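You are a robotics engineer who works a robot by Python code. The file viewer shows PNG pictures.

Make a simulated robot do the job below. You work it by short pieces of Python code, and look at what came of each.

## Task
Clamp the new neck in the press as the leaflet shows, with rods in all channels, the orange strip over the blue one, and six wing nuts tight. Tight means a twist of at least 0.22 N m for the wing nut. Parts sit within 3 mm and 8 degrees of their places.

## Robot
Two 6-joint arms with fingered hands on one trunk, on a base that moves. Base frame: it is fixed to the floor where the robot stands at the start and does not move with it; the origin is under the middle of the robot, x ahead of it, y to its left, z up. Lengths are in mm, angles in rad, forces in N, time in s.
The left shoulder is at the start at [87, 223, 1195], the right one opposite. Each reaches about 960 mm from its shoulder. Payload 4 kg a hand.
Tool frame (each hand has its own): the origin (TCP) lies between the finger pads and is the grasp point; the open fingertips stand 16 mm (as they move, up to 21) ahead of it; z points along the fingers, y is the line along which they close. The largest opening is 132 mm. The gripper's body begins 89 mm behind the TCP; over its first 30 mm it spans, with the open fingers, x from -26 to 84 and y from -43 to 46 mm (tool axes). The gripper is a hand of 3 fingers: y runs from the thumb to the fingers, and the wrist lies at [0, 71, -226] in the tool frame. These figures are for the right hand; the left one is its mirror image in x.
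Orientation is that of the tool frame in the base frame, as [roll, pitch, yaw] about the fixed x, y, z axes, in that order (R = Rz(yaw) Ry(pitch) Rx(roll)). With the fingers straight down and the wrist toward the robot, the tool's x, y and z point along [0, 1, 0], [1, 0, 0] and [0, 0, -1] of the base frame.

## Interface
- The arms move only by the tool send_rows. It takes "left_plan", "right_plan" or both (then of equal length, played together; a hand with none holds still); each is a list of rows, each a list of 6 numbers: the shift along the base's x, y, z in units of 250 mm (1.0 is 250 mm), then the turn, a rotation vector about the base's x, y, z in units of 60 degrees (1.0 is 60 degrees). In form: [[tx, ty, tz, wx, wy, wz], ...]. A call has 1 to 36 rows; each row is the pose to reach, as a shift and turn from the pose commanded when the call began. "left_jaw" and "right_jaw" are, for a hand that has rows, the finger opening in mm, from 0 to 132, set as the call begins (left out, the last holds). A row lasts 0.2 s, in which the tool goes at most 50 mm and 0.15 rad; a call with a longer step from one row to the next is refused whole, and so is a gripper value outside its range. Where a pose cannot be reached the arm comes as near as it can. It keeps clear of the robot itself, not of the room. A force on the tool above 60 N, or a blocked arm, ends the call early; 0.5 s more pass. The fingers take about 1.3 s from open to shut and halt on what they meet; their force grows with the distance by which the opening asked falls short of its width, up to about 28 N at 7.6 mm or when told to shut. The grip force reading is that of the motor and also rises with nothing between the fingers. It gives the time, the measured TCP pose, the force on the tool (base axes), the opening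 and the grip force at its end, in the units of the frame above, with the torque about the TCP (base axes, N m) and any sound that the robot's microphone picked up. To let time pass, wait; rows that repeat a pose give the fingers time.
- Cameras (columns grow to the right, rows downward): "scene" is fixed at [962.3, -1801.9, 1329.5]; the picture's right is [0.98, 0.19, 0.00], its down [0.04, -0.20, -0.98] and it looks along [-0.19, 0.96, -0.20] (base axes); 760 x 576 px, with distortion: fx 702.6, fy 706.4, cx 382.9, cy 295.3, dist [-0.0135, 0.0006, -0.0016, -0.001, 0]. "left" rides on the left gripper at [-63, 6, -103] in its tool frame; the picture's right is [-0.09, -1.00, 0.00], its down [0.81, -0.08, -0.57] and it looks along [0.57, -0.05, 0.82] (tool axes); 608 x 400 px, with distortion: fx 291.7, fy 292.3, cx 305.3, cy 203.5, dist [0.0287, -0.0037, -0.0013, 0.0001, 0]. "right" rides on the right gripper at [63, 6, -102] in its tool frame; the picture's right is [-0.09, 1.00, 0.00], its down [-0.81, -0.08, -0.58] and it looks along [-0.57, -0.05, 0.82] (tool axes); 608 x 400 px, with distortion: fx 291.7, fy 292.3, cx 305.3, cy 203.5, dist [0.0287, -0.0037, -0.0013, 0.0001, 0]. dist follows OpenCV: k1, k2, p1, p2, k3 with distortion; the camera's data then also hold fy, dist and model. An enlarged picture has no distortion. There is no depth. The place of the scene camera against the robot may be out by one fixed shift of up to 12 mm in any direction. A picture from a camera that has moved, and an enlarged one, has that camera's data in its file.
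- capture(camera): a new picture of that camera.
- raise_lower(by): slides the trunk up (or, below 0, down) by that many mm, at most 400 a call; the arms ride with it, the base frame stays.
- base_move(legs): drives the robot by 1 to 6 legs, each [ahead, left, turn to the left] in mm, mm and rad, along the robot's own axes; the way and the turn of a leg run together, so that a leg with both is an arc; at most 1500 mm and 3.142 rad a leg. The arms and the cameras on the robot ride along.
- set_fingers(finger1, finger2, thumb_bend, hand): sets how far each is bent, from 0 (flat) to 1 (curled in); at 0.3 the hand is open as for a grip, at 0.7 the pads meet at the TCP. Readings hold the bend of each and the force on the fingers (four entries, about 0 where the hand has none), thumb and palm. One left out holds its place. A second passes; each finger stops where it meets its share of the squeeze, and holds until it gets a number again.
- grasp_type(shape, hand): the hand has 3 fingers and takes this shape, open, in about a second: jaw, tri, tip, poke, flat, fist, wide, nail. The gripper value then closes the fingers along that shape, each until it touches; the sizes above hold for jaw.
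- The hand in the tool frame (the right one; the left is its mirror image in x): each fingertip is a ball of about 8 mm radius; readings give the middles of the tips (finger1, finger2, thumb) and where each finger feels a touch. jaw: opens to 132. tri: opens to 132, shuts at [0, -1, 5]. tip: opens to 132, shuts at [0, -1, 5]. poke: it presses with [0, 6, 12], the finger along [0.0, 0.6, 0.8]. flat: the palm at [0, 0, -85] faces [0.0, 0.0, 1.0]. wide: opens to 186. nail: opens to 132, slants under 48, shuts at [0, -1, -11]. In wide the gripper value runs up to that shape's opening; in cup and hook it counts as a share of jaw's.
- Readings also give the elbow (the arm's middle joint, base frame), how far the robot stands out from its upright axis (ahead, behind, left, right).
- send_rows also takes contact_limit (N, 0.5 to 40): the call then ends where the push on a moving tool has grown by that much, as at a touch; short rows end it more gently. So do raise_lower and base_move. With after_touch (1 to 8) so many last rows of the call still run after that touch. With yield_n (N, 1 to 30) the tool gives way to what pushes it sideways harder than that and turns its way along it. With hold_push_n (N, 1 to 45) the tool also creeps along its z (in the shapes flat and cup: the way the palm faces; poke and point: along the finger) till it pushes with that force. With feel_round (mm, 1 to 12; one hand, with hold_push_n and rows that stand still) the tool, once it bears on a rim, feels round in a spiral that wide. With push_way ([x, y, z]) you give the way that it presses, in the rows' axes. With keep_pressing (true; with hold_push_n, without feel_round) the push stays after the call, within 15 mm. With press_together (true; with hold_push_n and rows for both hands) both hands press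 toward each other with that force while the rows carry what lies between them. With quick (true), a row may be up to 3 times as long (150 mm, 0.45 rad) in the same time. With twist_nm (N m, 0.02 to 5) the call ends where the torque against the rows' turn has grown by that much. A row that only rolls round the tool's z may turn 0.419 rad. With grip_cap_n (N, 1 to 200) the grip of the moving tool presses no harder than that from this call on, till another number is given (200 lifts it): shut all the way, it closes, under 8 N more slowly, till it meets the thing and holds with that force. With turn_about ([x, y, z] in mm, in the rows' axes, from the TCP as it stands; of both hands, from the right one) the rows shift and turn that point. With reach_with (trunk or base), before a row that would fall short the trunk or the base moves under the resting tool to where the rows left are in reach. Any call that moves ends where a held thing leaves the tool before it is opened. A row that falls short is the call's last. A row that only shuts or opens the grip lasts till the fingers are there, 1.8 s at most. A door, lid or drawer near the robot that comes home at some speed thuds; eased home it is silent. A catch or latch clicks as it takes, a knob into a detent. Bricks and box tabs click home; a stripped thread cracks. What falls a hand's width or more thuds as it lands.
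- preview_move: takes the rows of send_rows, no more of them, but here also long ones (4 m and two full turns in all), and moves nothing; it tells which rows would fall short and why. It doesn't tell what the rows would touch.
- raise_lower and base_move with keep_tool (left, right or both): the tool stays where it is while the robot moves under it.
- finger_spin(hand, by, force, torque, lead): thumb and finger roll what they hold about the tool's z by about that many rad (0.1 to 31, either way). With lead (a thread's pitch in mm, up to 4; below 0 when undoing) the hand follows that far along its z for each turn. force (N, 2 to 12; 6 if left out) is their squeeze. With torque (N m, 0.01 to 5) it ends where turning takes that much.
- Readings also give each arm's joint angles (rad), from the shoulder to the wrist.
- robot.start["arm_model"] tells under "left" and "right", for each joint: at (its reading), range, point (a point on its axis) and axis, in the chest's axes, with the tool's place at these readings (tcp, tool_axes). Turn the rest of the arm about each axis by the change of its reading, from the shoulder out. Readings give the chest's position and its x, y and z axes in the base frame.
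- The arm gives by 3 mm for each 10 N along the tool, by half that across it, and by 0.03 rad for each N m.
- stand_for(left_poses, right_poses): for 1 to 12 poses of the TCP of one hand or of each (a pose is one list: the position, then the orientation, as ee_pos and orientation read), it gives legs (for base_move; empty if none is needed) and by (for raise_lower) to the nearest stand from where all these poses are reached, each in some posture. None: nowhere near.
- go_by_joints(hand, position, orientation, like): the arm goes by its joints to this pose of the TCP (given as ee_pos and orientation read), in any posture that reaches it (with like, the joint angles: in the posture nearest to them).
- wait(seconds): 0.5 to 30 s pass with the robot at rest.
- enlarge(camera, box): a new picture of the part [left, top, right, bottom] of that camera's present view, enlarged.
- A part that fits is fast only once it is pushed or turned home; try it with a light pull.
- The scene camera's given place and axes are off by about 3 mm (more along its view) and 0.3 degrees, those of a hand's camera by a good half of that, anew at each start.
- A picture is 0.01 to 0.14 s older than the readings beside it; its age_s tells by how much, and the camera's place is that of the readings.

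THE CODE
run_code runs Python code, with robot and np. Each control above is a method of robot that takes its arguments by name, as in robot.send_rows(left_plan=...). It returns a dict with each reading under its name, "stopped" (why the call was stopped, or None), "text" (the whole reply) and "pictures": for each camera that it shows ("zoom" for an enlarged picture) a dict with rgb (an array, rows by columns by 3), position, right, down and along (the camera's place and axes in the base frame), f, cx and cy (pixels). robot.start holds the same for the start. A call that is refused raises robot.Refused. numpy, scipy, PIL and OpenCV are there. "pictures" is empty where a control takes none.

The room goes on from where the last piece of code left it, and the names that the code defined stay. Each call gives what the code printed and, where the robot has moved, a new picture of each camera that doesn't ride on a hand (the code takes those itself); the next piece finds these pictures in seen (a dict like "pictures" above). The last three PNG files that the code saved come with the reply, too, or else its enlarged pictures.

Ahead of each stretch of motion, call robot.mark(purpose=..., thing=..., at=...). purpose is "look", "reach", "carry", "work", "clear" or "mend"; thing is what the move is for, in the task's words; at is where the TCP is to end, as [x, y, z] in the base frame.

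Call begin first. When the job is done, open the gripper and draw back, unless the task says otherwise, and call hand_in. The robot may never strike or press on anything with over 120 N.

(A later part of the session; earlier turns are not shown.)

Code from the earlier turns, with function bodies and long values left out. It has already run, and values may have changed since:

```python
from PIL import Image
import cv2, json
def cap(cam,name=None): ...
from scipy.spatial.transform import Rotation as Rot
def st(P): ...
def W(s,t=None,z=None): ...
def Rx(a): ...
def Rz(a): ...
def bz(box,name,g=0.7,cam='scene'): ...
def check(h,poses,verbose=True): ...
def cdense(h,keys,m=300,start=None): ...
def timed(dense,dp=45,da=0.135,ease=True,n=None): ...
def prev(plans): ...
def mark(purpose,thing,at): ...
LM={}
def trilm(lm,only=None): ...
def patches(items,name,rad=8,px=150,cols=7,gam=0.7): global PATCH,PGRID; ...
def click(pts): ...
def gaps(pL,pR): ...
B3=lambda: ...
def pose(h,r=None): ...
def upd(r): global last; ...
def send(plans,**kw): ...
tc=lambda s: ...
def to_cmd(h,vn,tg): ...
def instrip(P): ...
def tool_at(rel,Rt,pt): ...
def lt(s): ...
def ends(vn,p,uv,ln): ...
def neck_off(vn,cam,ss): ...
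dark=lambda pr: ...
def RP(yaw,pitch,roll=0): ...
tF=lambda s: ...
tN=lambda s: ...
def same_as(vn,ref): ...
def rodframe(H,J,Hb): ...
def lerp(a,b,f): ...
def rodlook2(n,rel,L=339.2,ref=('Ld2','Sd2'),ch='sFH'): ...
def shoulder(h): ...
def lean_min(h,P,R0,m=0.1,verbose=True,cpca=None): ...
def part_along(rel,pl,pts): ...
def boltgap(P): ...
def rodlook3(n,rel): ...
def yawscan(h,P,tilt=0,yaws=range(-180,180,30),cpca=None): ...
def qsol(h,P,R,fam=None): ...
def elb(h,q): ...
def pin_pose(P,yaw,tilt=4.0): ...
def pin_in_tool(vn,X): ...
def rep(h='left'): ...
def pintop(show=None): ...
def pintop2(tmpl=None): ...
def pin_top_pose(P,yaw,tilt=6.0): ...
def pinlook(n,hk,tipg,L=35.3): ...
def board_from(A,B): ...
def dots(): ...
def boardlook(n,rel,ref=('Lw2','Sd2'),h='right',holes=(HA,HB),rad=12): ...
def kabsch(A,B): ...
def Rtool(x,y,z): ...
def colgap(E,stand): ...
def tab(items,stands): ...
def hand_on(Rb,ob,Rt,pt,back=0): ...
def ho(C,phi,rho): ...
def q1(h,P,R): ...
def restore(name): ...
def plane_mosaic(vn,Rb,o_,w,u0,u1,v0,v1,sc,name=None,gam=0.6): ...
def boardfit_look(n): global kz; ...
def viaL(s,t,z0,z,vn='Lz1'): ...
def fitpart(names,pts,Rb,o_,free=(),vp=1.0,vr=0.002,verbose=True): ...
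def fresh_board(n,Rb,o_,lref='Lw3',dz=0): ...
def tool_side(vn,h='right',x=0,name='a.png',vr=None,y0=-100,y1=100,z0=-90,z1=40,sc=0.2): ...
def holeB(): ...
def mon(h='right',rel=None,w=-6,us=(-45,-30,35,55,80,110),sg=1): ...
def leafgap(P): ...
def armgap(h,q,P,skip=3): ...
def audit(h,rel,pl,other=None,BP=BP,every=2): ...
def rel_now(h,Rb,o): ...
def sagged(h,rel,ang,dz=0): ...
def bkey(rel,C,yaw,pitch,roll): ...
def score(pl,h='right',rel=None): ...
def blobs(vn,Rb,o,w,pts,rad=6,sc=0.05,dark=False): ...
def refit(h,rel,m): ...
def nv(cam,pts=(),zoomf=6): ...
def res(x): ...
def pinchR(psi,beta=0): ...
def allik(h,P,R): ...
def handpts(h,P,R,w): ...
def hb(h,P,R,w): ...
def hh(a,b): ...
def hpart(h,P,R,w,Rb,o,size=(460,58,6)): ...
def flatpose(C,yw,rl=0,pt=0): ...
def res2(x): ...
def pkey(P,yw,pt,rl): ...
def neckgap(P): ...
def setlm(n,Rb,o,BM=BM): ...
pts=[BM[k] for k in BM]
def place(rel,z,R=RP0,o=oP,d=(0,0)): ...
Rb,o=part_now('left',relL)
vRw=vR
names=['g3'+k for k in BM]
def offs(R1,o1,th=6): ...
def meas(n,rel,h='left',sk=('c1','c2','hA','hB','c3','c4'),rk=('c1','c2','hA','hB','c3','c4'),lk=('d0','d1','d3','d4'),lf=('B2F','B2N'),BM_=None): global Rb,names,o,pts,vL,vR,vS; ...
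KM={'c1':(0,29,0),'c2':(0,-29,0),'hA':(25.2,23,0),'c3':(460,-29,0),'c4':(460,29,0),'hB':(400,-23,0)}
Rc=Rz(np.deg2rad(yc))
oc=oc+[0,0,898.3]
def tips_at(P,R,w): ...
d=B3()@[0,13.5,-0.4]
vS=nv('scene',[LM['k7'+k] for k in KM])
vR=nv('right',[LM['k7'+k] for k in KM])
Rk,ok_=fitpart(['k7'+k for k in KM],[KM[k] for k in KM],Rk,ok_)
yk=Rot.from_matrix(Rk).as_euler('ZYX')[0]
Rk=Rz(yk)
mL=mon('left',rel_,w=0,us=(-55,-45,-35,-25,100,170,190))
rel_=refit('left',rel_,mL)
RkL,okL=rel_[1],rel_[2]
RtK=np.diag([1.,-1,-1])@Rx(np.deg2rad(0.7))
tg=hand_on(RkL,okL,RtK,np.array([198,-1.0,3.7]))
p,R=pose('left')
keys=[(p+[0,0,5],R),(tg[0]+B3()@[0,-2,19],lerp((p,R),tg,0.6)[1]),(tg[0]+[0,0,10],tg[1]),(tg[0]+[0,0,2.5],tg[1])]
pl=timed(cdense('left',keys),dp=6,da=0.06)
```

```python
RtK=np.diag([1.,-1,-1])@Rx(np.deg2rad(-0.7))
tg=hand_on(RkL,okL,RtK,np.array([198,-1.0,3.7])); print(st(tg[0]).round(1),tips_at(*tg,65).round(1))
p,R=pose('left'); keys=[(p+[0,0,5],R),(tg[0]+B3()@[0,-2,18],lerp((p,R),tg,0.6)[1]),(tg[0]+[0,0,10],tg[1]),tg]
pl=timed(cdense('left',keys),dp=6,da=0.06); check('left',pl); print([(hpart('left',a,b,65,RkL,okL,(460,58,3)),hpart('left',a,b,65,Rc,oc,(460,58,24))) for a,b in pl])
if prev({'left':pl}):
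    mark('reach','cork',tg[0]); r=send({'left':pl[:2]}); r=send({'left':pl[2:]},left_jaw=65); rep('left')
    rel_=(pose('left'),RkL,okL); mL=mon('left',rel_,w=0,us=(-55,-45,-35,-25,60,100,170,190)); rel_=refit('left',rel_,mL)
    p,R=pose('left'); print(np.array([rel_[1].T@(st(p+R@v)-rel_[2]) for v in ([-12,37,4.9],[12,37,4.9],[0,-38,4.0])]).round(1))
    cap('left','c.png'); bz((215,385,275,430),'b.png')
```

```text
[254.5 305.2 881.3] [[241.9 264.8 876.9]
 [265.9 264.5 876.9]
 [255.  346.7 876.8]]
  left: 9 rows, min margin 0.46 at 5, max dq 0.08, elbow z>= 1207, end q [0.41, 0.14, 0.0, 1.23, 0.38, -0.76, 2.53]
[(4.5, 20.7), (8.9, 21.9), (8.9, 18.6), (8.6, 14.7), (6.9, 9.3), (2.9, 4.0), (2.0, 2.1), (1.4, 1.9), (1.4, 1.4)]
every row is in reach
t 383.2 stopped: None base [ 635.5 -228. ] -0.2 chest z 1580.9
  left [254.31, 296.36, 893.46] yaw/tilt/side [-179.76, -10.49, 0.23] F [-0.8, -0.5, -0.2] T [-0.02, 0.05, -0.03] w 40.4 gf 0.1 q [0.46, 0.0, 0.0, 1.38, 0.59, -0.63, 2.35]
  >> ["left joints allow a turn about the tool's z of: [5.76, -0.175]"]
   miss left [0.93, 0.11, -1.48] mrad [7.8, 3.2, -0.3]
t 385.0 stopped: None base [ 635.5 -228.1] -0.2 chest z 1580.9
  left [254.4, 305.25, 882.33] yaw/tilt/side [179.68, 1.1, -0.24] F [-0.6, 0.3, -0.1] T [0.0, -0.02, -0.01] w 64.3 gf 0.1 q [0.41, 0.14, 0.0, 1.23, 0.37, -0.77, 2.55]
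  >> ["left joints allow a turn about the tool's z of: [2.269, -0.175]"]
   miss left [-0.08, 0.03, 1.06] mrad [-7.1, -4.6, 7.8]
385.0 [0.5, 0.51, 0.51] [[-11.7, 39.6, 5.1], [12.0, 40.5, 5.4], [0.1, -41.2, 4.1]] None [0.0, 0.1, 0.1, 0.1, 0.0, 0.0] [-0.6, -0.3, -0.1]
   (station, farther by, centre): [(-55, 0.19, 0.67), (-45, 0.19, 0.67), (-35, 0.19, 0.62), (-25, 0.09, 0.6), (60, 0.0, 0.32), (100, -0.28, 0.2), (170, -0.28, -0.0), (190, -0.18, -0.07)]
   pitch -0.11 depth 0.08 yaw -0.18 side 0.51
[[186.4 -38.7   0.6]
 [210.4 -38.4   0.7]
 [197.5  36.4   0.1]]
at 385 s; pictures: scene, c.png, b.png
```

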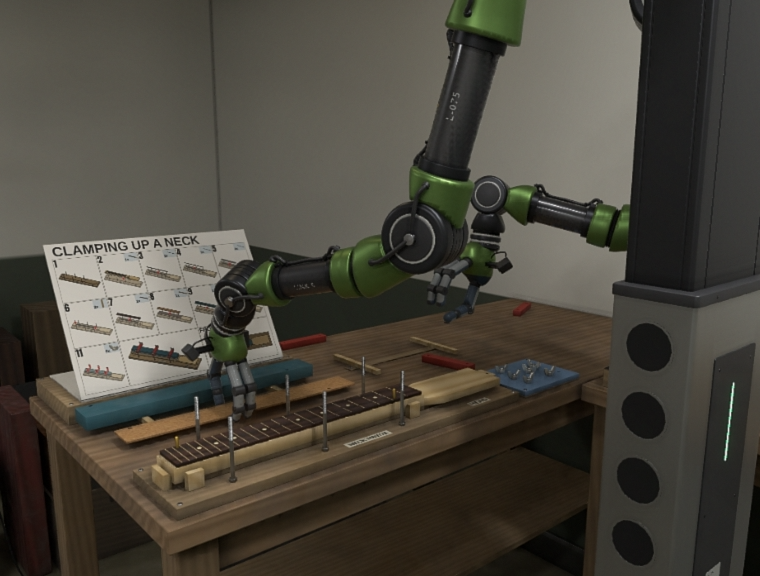

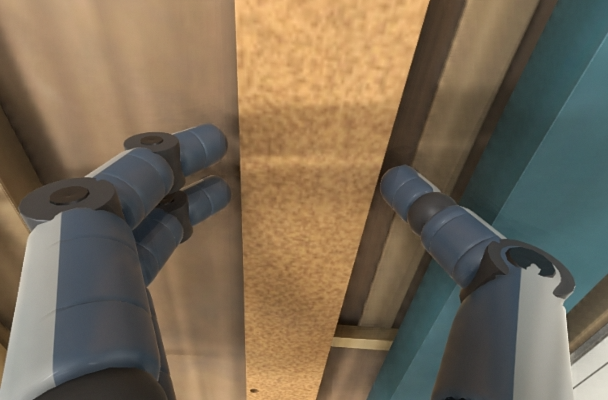

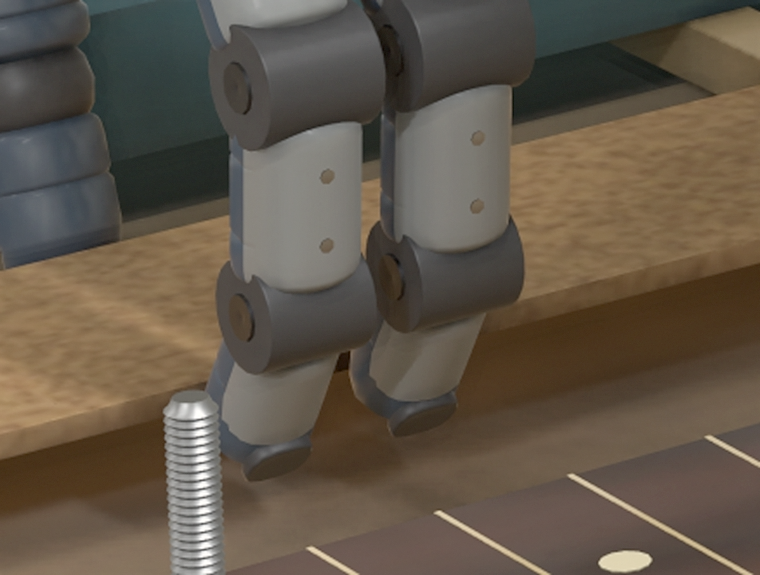

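```python
def ballview(rel_,Rtrue,otrue,h='left',w=64.3,name='a.png',dzs=(0,-1,-2),which=(0,1)):
    p,R=pose(h); tips=[[-12,w/2+8,4.9],[12,w/2+8,4.9],[0,-w/2-9,4.0]]
    X=[Rtrue@(rel_[1].T@(st(p+R@v)-rel_[2]))+otrue for v in tips]; vn=nv('scene',[W(x) for x in X]); ims=[]
    for i in which:
        LM['tmpX']=W(X[i]); patches([('tmpX',vn)],name,rad=14,px=560,cols=1,gam=0.55); im=np.array(Image.open(name)); r_=(9 if i==2 else 8)*20
        for dz,col in zip(dzs,((255,0,0),(0,255,0),(255,255,0))):
            for a in np.arange(0,360,6): cv2.circle(im,(int(280+r_*np.cos(np.deg2rad(a))),int(280-dz*19+r_*np.sin(np.deg2rad(a)))),1,col,-1)
        ims.append(im)
    Image.fromarray(np.hstack(ims)).save(name)
ballview(rel_,Rk,ok_)
```

```text
at 385 s; pictures: a.png
```

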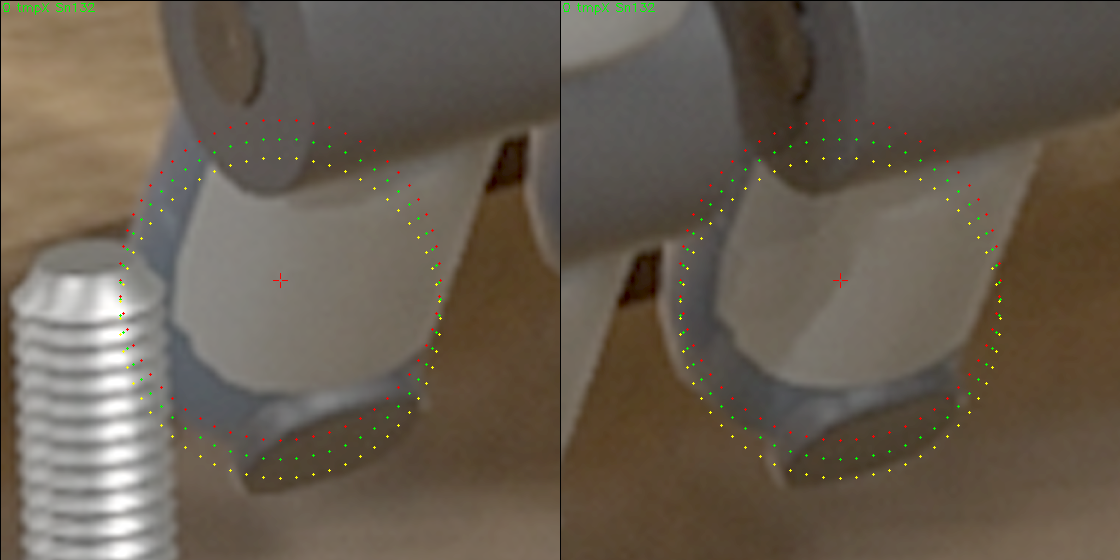

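```python
p,R=pose('left'); r=send({'left':[(p+B3()@[0,0.4,-1.15],R)]})
def tipsw(rel_,h='left',bias=0.65):
    p,R=pose(h); a=np.array([rel_[1].T@(st(p+R@v)-rel_[2]) for v in ([-12,37,4.9],[12,37,4.9],[0,-38,4.0])])-[0,0,bias]; print('   pads in the part (bias removed)',a.round(2).tolist()); return a
rel_=(pose('left'),rel_[1],rel_[2]); mL=mon('left',rel_,w=0,us=(-55,-45,-35,-25,60,100,170,190)); rel_=refit('left',rel_,mL); tipsw(rel_);
```

```text
t 385.4 stopped: None base [ 635.5 -228.1] -0.2 chest z 1580.9
  left [253.84, 305.73, 880.35] yaw/tilt/side [179.68, 1.0, -0.07] F [-0.4, -1.0, 0.2] T [-0.01, 0.07, 0.02] w 64.3 gf 0.2 q [0.4, 0.14, 0.0, 1.23, 0.37, -0.76, 2.55]
  >> ["left joints allow a turn about the tool's z of: [2.094, -0.175]"]
   miss left [-0.55, 0.08, -0.83] mrad [1.8, 3.0, -0.2]
   (station, farther by, centre): [(-55, 0.83, 0.2), (-45, 0.92, 0.17), (-35, 0.92, 0.17), (-25, 0.92, 0.17), (60, 1.11, 0.12), (100, 1.29, 0.12), (170, 1.57, 0.1), (190, 1.67, 0.07)]
   pitch 0.18 depth 1.01 yaw -0.02 side 0.16
   pads in the part (bias removed) [[185.78, -38.39, -1.07], [209.78, -38.12, -1.0], [196.95, 36.75, -1.45]]
at 385 s; pictures: scene, 2591_zoom.png, 2592_zoom.png, 2593_zoom.png
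```

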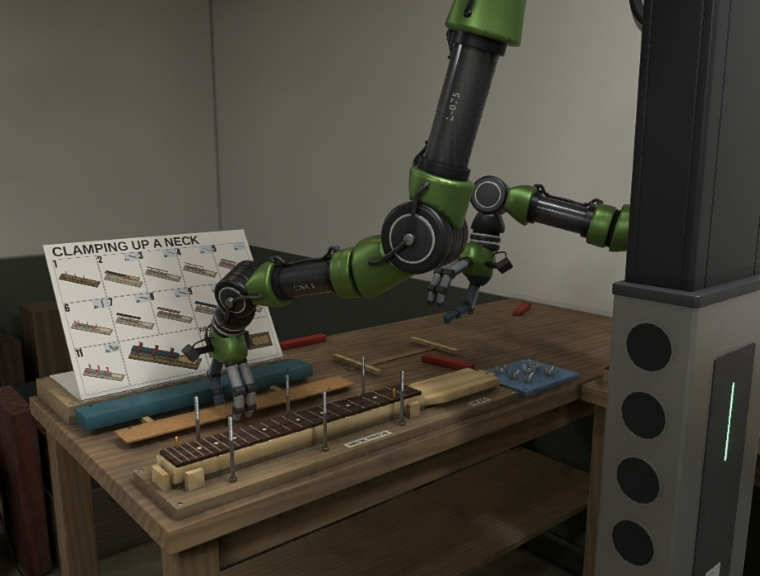

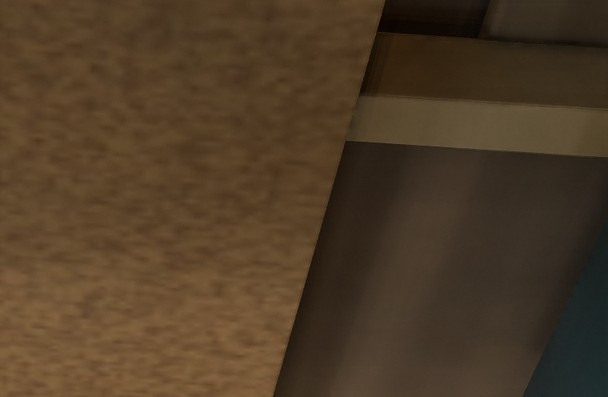

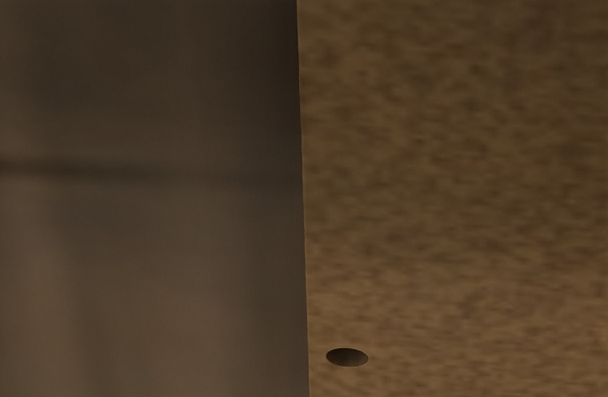

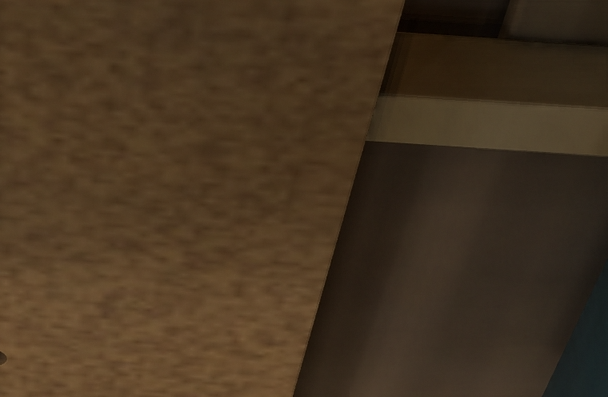

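```python
r=send({'left':[pose('left')]},left_jaw=0,grip_cap_n=5); rep('left')
rel_=(pose('left'),rel_[1],rel_[2]); mL=mon('left',rel_,w=0,us=(-55,-45,-35,-25,60,100,170,190)); cap('left','c.png'); bz((215,385,275,430),'b.png');
```

```text
t 386.6 stopped: None base [ 635.5 -228. ] -0.2 chest z 1580.9
  left [253.79, 305.85, 880.16] yaw/tilt/side [179.69, 0.99, -0.07] F [-0.1, -0.6, 0.6] T [-0.04, -0.01, -0.03] w 54.2 gf 5.1 q [0.4, 0.14, 0.0, 1.23, 0.37, -0.76, 2.55]
  >> ["left joints allow a turn about the tool's z of: [2.094, -0.175]"]
   miss left [-0.05, 0.12, -0.19] mrad [0.3, -0.2, 0.3]
386.6 [0.54, 0.53, 0.53] [[-12.5, 34.7, 5.2], [11.6, 34.9, 5.6], [-0.5, -35.5, 4.1]] [[-11.2, 28.8, 4.5], [11.6, 29.2, 5.6], [-0.1, -29.0, 4.5]] [2.4, 2.5, 0.0, 0.0, 4.8, 0.0] [0.4, -0.4, 0.6]
   (station, farther by, centre): [(-55, -0.37, -0.98), (-45, -0.37, -0.93), (-35, -0.37, -0.93), (-25, -0.37, -0.88), (60, -0.27, -0.5), (100, -0.27, -0.3), (170, -0.27, -0.0), (190, -0.27, 0.05)]
at 387 s; pictures: scene, c.png, b.png
```

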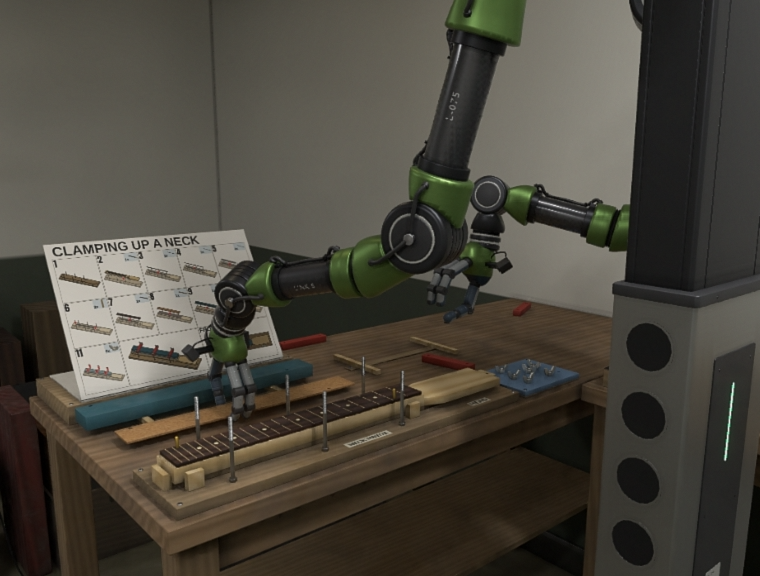

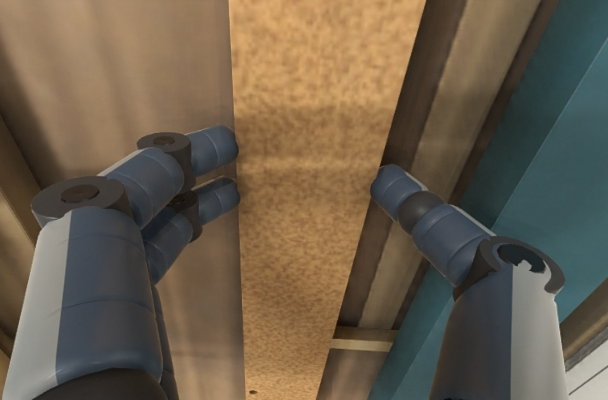

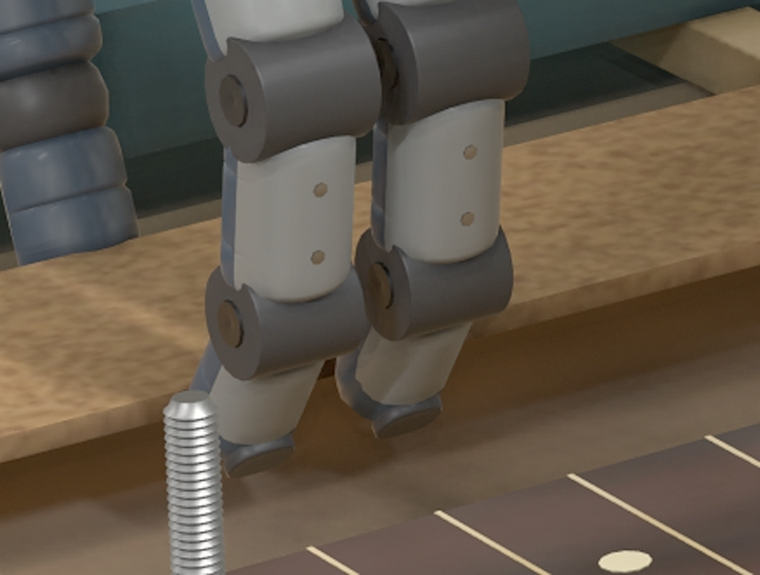

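```python
relK=refit('left',rel_,mL); p,R=pose('left')
mark('carry','cork',W(246.5,100,945)); r=send({'left':[(p+B3()@[0,-0.15*d,d],R) for d in (3,9,17,24,28)]}); rep('left')
mL=mon('left',relK,w=0,us=(-55,-45,-35,-25,60,100,170,190)); bz((110,355,370,470),'a.png');
```

```text
pitch 0.03 depth -0.34 yaw 0.25 side -0.75
t 388.0 stopped: None base [ 635.5 -228.1] -0.2 chest z 1580.9
  left [253.94, 300.53, 908.53] yaw/tilt/side [179.65, 0.95, -0.14] F [0.9, 0.0, 0.3] T [-0.0, 0.05, 0.03] w 54.4 gf 4.9 q [0.41, 0.1, 0.0, 1.35, 0.34, -0.85, 2.58]
  >> ["left joints allow a turn about the tool's z of: [5.76, -0.175]"]
   miss left [0.15, -1.12, 0.37] mrad [0.6, -1.1, -0.7]
388.0 [0.54, 0.54, 0.53] [[-12.5, 34.7, 5.2], [11.6, 34.9, 5.6], [-0.5, -35.5, 4.1]] [[-11.7, 29.3, 5.1], [11.8, 29.5, 5.2], [-0.1, -28.4, 4.4]] [2.7, 2.5, 0.0, 0.0, 5.1, 0.0] [0.5, 0.7, 0.3]
   (station, farther by, centre): [(-55, -2.41, 0.35), (-45, -1.97, 0.32), (-35, -1.62, 0.28), (-25, -1.18, 0.25), (60, 2.43, -0.03), (100, 4.28, -0.2), (170, 8.18, -0.55), (190, 8.92, -0.58)]
at 388 s; pictures: scene, a.png
```

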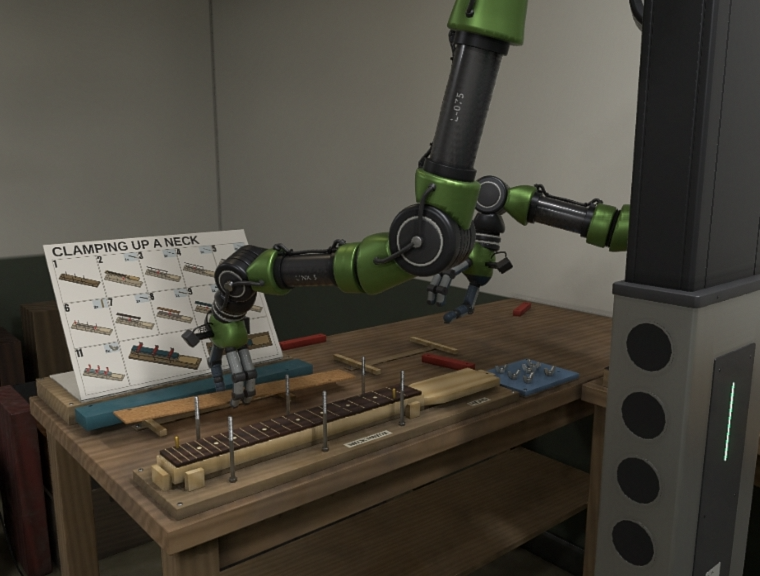

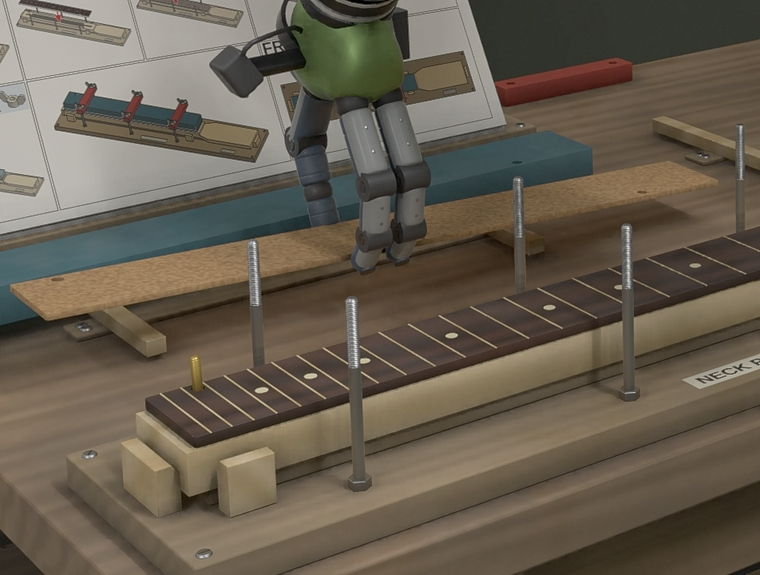

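```python
relK=refit('left',relK,mL); mL=mon('left',relK,w=0,us=(-55,-45,-35,-25,60,100,170,190)); relK=refit('left',relK,mL)
r=upd(robot.wait(seconds=0.8)); rep('left'); mL=mon('left',relK,w=0,us=(-55,-45,-35,-25,60,100,170,190)); relK=refit('left',relK,mL); tipsw(relK);
```

```text
pitch 2.66 depth -0.01 yaw -0.22 side 0.15
   (station, farther by, centre): [(-55, 0.18, -0.13), (-45, 0.09, -0.1), (-35, 0.0, -0.08), (-25, -0.09, -0.05), (60, -0.53, 0.17), (100, -0.62, 0.3), (170, -0.97, 0.45), (190, -0.53, 0.37)]
   pitch -0.21 depth -0.14 yaw 0.13 side 0.01
388.8 [0.54, 0.54, 0.53] [[-12.5, 34.7, 5.2], [11.6, 34.9, 5.6], [-0.5, -35.5, 4.1]] [[-11.1, 28.6, 5.2], [12.5, 28.6, 5.4], [0.0, -29.2, 4.3]] [2.6, 2.4, 0.0, 0.0, 5.1, 0.0] [-0.3, 0.7, -0.7]
   (station, farther by, centre): [(-55, -0.0, -0.03), (-45, -0.0, -0.03), (-35, -0.0, -0.03), (-25, -0.09, -0.0), (60, 0.09, 0.0), (100, 0.09, 0.0), (170, 0.09, 0.0), (190, 0.72, -0.13)]
   pitch 0.11 depth 0.03 yaw -0.01 side -0.02
   pads in the part (bias removed) [[185.7, -37.63, -2.26], [209.67, -37.42, -1.1], [197.05, 37.48, -2.11]]
at 389 s; pictures: scene, 2666_zoom.png, 2667_zoom.png, 2668_zoom.png
```

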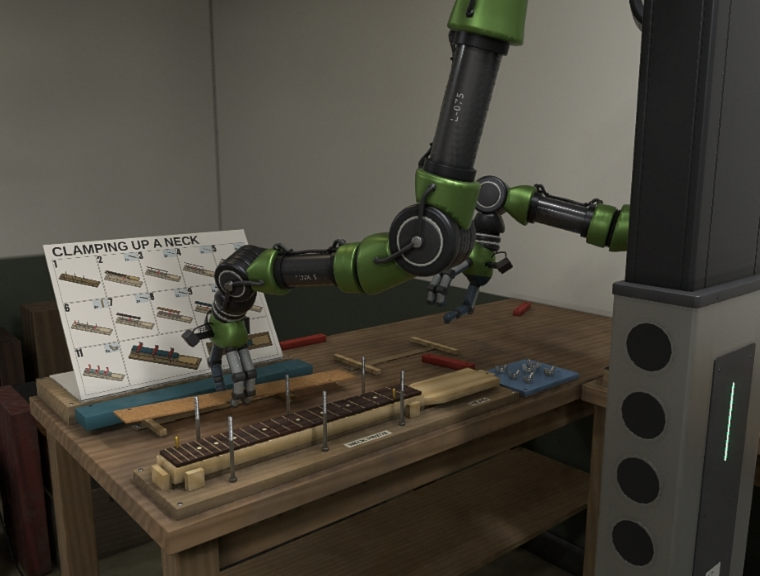

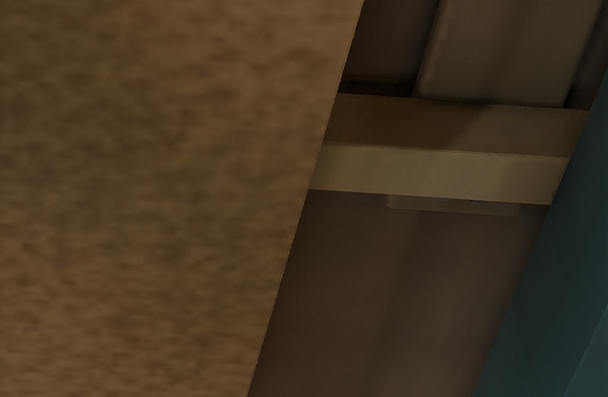

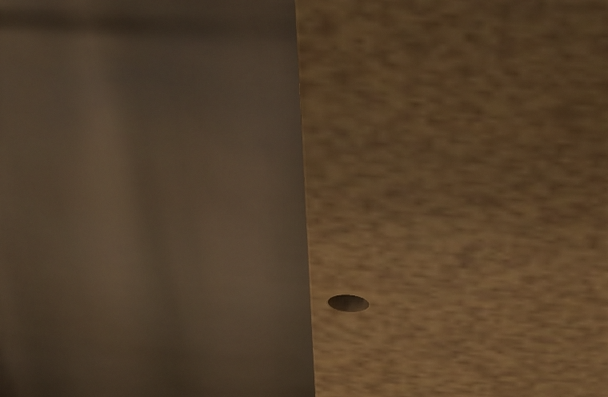

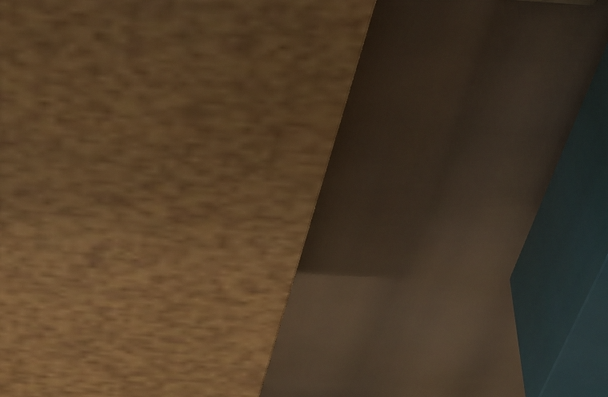

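```python
pA=np.array([73.3,125.2,931.4]); pB=np.array([448.9,79.8,931.4]); LM['pinA']=W(pA); LM['pinB']=W(pB)
yw,oP=board_from(np.r_[pA[:2],0],np.r_[pB[:2],0]); RP0=Rz(np.deg2rad(yw)); print(yw,oP)
def place(rel,z,d=(0,0),R=None): return tool_at(rel,RP0 if R is None else R,[oP[0]+d[0],oP[1]+d[1],z])
keys=[place(relK,960,(5,170)),place(relK,1001,(2,105)),place(relK,1005,(0,35)),place(relK,990,(0,2)),place(relK,965),place(relK,944)]
pl=timed(cdense('left',keys),dp=17); check('left',pl); BK=[[u,v,w] for u in range(0,461,5) for v in (-29,-15,0,15,29) for w in (0,-3)]
A_=part_along(relK,pl,BK); print([round(boltgap(a)) for a in A_]); print([hb('left',a,b,54) for a,b in pl]); g=gaps(pl,[])
if g>12 and prev({'left':pl}):
    r=send({'left':pl}); rep('left'); mL=mon('left',relK,w=0,us=(-55,-45,-35,-25,60,100,170,190)); relK=refit('left',relK,mL); tipsw(relK)
    meas('k8',relK,sk=('c1','c2','hA','hB','c3','c4'),rk=('c1','c2','hA','hB','c3','c4'),lk=('hB',),BM_=KM); offs(Rb,o,3)
```

```text
0.10494749116347266 [ 48.5 102.1   0. ]
  left: 19 rows, min margin 0.39 at 3, max dq 0.07, elbow z>= 1205, end q [0.79, -0.33, 0.0, 1.9, 0.55, -1.13, 2.25]
[112, 107, 100, 90, 78, 65, 53, 42, 31, 26, 27, 28, 28, 24, 21, 17, 17, 17, 17]
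[np.float64(78.4), np.float64(72.6), np.float64(67.4), np.float64(60.8), np.float64(52.4), np.float64(45.2), np.float64(40.5), np.float64(32.8), np.float64(25.7), np.float64(23.6), np.float64(27.0), np.float64(36.5), np.float64(36.5), np.float64(30.6), np.float64(24.8), np.float64(16.0), np.float64(9.1), np.float64(8.2), np.float64(8.1)]
  arm gap 203 at 0
every row is in reach
t 393.1 stopped: None base [ 635.5 -228.1] -0.2 chest z 1582.1
  left [247.74, 103.3, 947.87] yaw/tilt/side [-179.49, 1.15, -2.48] F [0.2, 0.8, -0.2] T [-0.03, 0.02, 0.02] w 54.4 gf 5.5 q [0.78, -0.33, 0.0, 1.9, 0.53, -1.12, 2.26]
  >> ["left joints allow a turn about the tool's z of: [1.396, -0.524]"]
   miss left [2.08, 1.27, 0.66] mrad [-2.4, 4.7, -1.0]
393.1 [0.54, 0.54, 0.53] [[-12.5, 34.7, 5.2], [11.6, 34.9, 5.6], [-0.5, -35.5, 4.1]] [[-11.3, 29.0, 4.9], [12.1, 29.1, 5.0], [-0.5, -28.7, 4.1]] [2.7, 2.5, 0.0, 0.0, 5.2, 0.0] [-0.5, 0.6, -0.2]
   (station, farther by, centre): [(-55, -0.35, 0.02), (-45, -0.27, 0.05), (-35, -0.18, 0.02), (-25, -0.27, -0.0), (60, 0.45, 0.0), (100, 0.81, -0.0), (170, 1.17, -0.0), (190, 1.44, -0.03)]
   pitch 0.41 depth 0.03 yaw -0.01 side 0.02
   pads in the part (bias removed) [[185.72, -37.65, -2.31], [209.68, -37.43, -0.99], [197.05, 37.46, -2.08]]
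   hole - pin top: A [ 2.4  1.4 12.2] B [1.6 1.1 7.9]
at 393 s; pictures: scene, a.png
```

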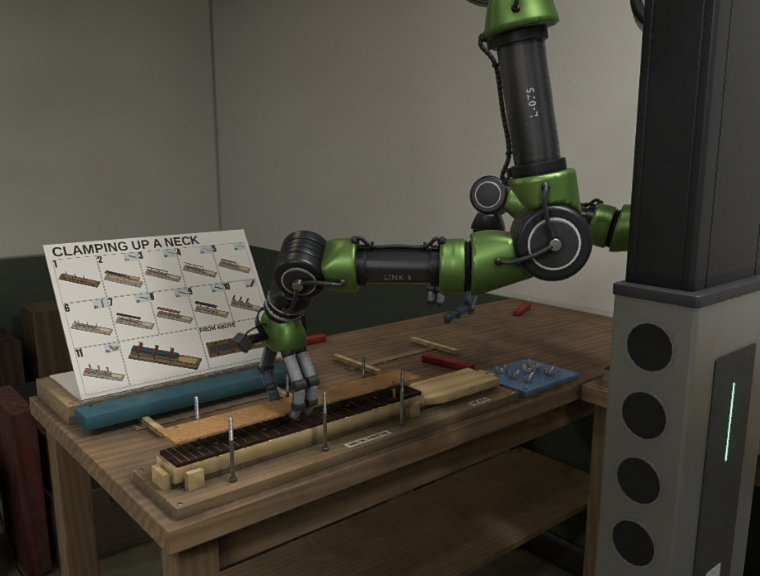

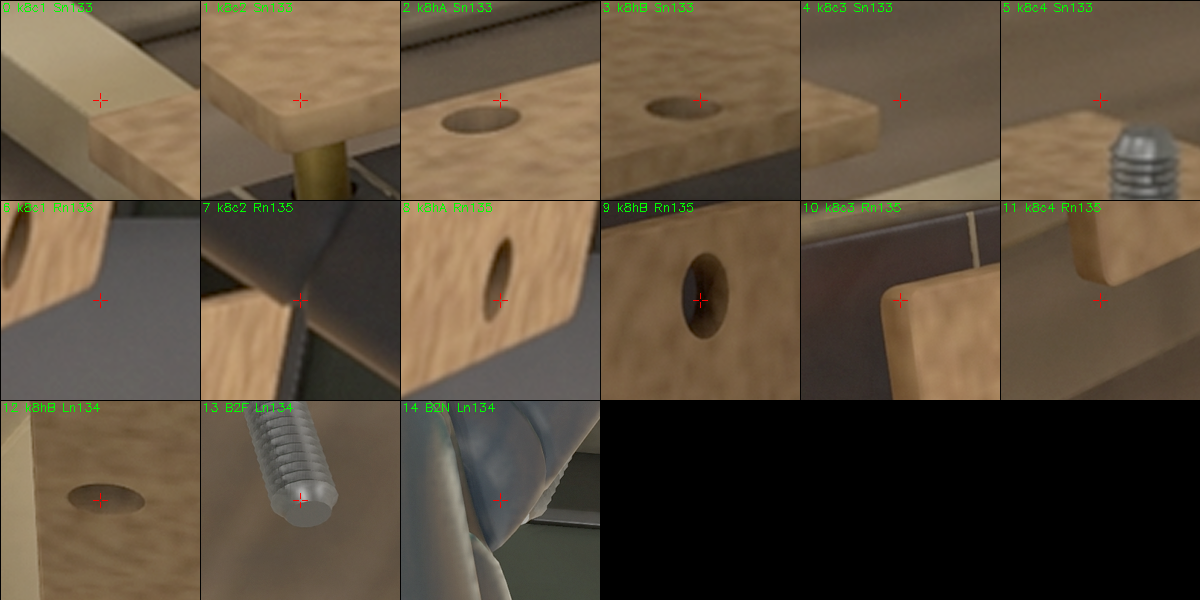

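```python
click([(86,118),(283,119),(481,119),(683,107),(881,108),(1090,110),(96,285),(292,290),(498,279),(705,296),(906,287),(1112,289)])
R1,o1=fitpart(names,pts,Rb,o); print(o1.round(2),np.rad2deg(Rot.from_matrix(R1).as_euler('ZYX')).round(2)); offs(R1,o1,3)
for k,pn in (('hA',pA),('hB',pB)): print(k,(st(trilm('k8'+k))-pn).round(2))
```

```text
res [-0.8, 0.2, 0.4, 0.3, 0.8, 0.8, 0.6, -0.6, 1.2, -0.3, -0.2, 2.5, 1.9, 1.1, 1.8, 2.9, -1.1, -0.2, -0.3, 0.1, 1.3, 1.8, 0.7, -1.9] {}
[ 48.7 102.8 945.9] [0.1 0.6 0.1]
   hole - pin top: A [ 0.5  0.6 11.2] B [-0.2  0.7  7.2]
hA [ 0.1  0.1 14.2]
hB [-0.   1.2 10.4]
at 393 s; pictures: none, as the robot has not moved
```

```python
relK=(pose('left'),R1,o1)
tg=place(relK,936.2); r=send({'left':[lerp(pose('left'),tg,f_) for f_ in (0.35,0.7,0.92,1.0)]})
meas('k9',relK,sk=('c1','c2','hA','hB','c3','c4'),rk=('c1','hA','hB','c3','c4'),lk=(),lf=(),BM_=KM); offs(Rb,o,3)
```

```text
t 394.2 stopped: None base [ 635.5 -228.1] -0.2 chest z 1582.1
  left [247.01, 101.78, 939.5] yaw/tilt/side [-179.61, 1.09, -3.43] F [-0.4, 0.3, 0.2] T [-0.01, 0.02, 0.01] w 54.4 gf 4.9 q [0.79, -0.32, 0.0, 1.87, 0.55, -1.12, 2.24]
  >> ["left joints allow a turn about the tool's z of: [1.396, -0.524]"]
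   miss left [-0.52, -0.86, -0.81] mrad [2.6, -5.8, -1.8]
   hole - pin top: A [-0.1 -0.6  0. ] B [-0.9 -1.2  2.1]
at 394 s; pictures: scene, a.png
```

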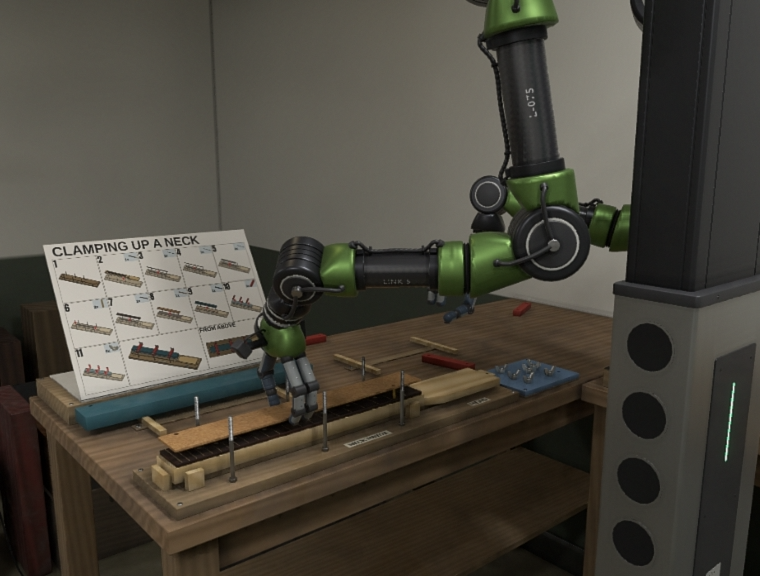

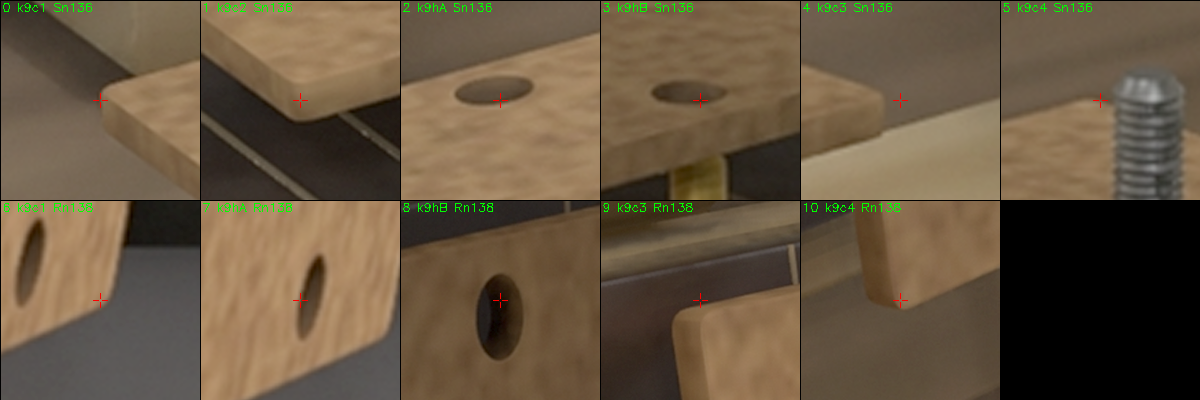

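```python
click([(98,88),(296,86),(494,90),(689,92),(885,96),(1093,97),(110,300),(312,297),(499,317),(699,308),(902,311)])
R1,o1=fitpart(names,pts,Rb,o); print(o1.round(2),np.rad2deg(Rot.from_matrix(R1).as_euler('ZYX')).round(2)); offs(R1,o1,3)
for k,pn in (('hA',pA),('hB',pB)): print(k,(st(trilm('k9'+k))-pn).round(2))
```

```text
res [-0.4, 0.4, 0.9, 0.3, 0.9, 0.7, 1.1, -0.2, 0.0, 1.5, 1.8, 0.6, 1.3, 3.0, -0.9, 0.7, -0.2, 0.2, 1.0, 1.5, 1.2, -2.2] {}
[ 47.9 101.7 935.3] [ 0.1 -0.2  0.1]
   hole - pin top: A [-0.2 -0.4  1.1] B [-0.9 -0.1  2.2]
hA [-0.6 -0.7  4. ]
hB [-0.7  0.3  5.3]
at 394 s; pictures: none, as the robot has not moved
```

```python
relK=(pose('left'),R1,o1); p,R=pose('left')
pl=[(p+B3()@[0.55,0.2,-d],R) for d in (0.8,2.5,4.5,6.5,7.5)]
r=send({'left':pl},contact_limit=2); rep('left'); mL=mon('left',relK,w=0,us=(-55,-45,-35,-25,60,100,170,190))
LM['tmpA']=LM['pinA']; LM['tmpB']=LM['pinB']
vS=nv('scene',[LM['pinA'],LM['pinB']]); vR=nv('right',[LM['pinA'],LM['pinB']]); same_as(vR,vRw)
patches([('tmpA',vS),('tmpB',vS),('tmpA',vR),('tmpB',vR)],'a.png',rad=18,px=400,cols=2)
```

```text
t 395.5 stopped: None base [ 635.5 -228.1] -0.2 chest z 1582.1
  left [246.44, 103.63, 933.2] yaw/tilt/side [-179.63, 1.05, -3.27] F [-0.1, -0.3, 0.5] T [-0.02, -0.03, 0.01] w 54.4 gf 5.5 q [0.79, -0.32, 0.0, 1.85, 0.56, -1.1, 2.23]
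  >> ["left joints allow a turn about the tool's z of: [1.396, -0.524]"]
   miss left [-1.12, 1.65, 1.21] mrad [0.7, 2.9, -0.4]
395.5 [0.54, 0.54, 0.53] [[-12.5, 34.7, 5.2], [11.6, 34.9, 5.6], [-0.5, -35.5, 4.1]] [[-11.2, 28.9, 4.8], [12.3, 28.5, 4.8], [-0.2, -28.8, 3.4]] [2.7, 2.5, 0.0, 0.0, 5.1, 0.0] [0.2, -0.3, 0.5]
   (station, farther by, centre): [(-55, -0.09, 0.25), (-45, -0.18, 0.22), (-35, -0.18, 0.18), (-25, -0.35, 0.12), (60, -0.44, -0.1), (100, -0.53, -0.22), (170, -0.7, -0.43), (190, -0.7, -0.47)]
at 396 s; pictures: scene, a.png
```

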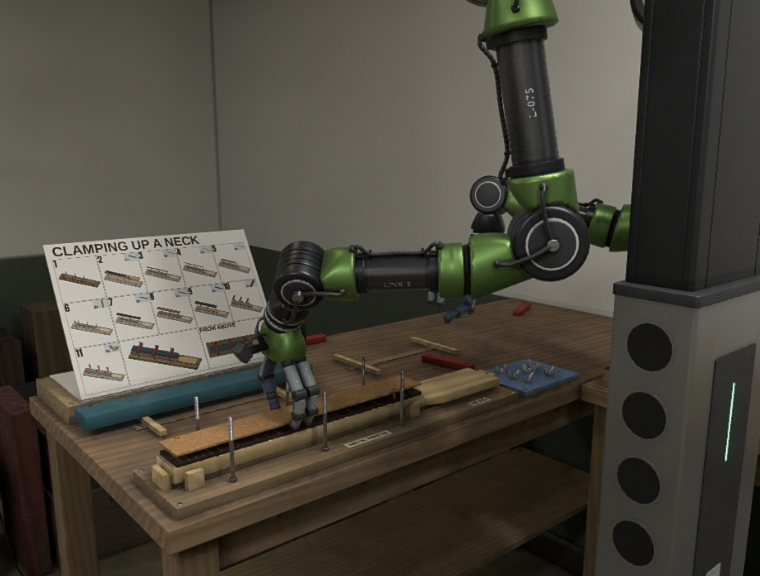

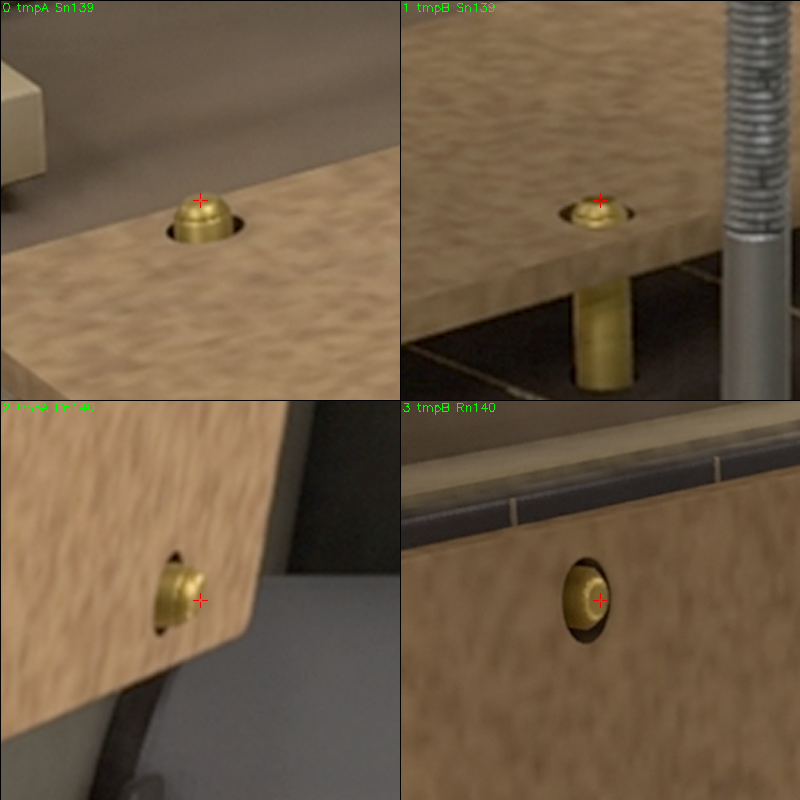

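```python
p,R=pose('left'); pl=[(p+B3()@[0,-0.15*d,-d],R) for d in (2.5,5.2,7.0)]
r=send({'left':pl},contact_limit=2.5); rep('left')
mark('clear','cork',pose('left')[0]); r=send({'left':[pose('left')]*2},left_jaw=70); rep('left')
vS=nv('scene',[LM['pinA']-[0,0,8],LM['pinB']-[0,0,8]]); vR=nv('right',[LM['pinA']-[0,0,8],LM['pinB']-[0,0,8]]); same_as(vR,vRw)
LM['tmpA']=W(73.9,123.1,919); LM['tmpB']=W(448.3,77.1,919)
patches([('tmpA',vS),('tmpB',vS),('tmpA',vR),('tmpB',vR)],'a.png',rad=22,px=400,cols=2)
```

```text
t 396.5 stopped: None base [ 635.5 -228.1] -0.2 chest z 1582.1
  left [247.21, 100.22, 925.07] yaw/tilt/side [-179.48, 1.14, -3.25] F [0.1, 0.1, -1.1] T [-0.02, 0.01, 0.03] w 54.4 gf 4.9 q [0.8, -0.32, 0.0, 1.83, 0.56, -1.09, 2.22]
  >> ["left joints allow a turn about the tool's z of: [1.396, -0.524]"]
   miss left [0.77, -2.36, -1.13] mrad [-1.6, 0.3, 2.7]
396.5 [0.54, 0.54, 0.53] [[-12.5, 34.7, 5.2], [11.6, 34.9, 5.6], [-0.5, -35.5, 4.1]] [[-11.4, 28.5, 4.8], [11.9, 29.0, 5.2], [0.5, -29.3, 3.6]] [2.6, 2.5, 0.0, 0.1, 5.1, 0.0] [0.0, 0.1, -1.1]
t 399.1 stopped: None base [ 635.5 -228.1] -0.2 chest z 1582.1
  left [247.31, 100.12, 925.1] yaw/tilt/side [-179.49, 1.15, -3.27] F [-0.6, 0.0, 0.3] T [0.0, 0.0, -0.02] w 69.1 gf 0.1 q [0.8, -0.32, 0.0, 1.83, 0.56, -1.09, 2.22]
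  >> ["left joints allow a turn about the tool's z of: [1.396, -0.524]"]
   miss left [0.1, -0.1, 0.03] mrad [-0.1, -0.4, -0.2]
399.1 [0.49, 0.49, 0.49] [[-12.0, 43.3, 5.0], [12.3, 43.2, 5.3], [0.0, -44.0, 4.6]] None [0.0, 0.0, 0.1, 0.1, 0.1, 0.1] [-0.4, -0.5, 0.3]
at 399 s; pictures: scene, a.png
```

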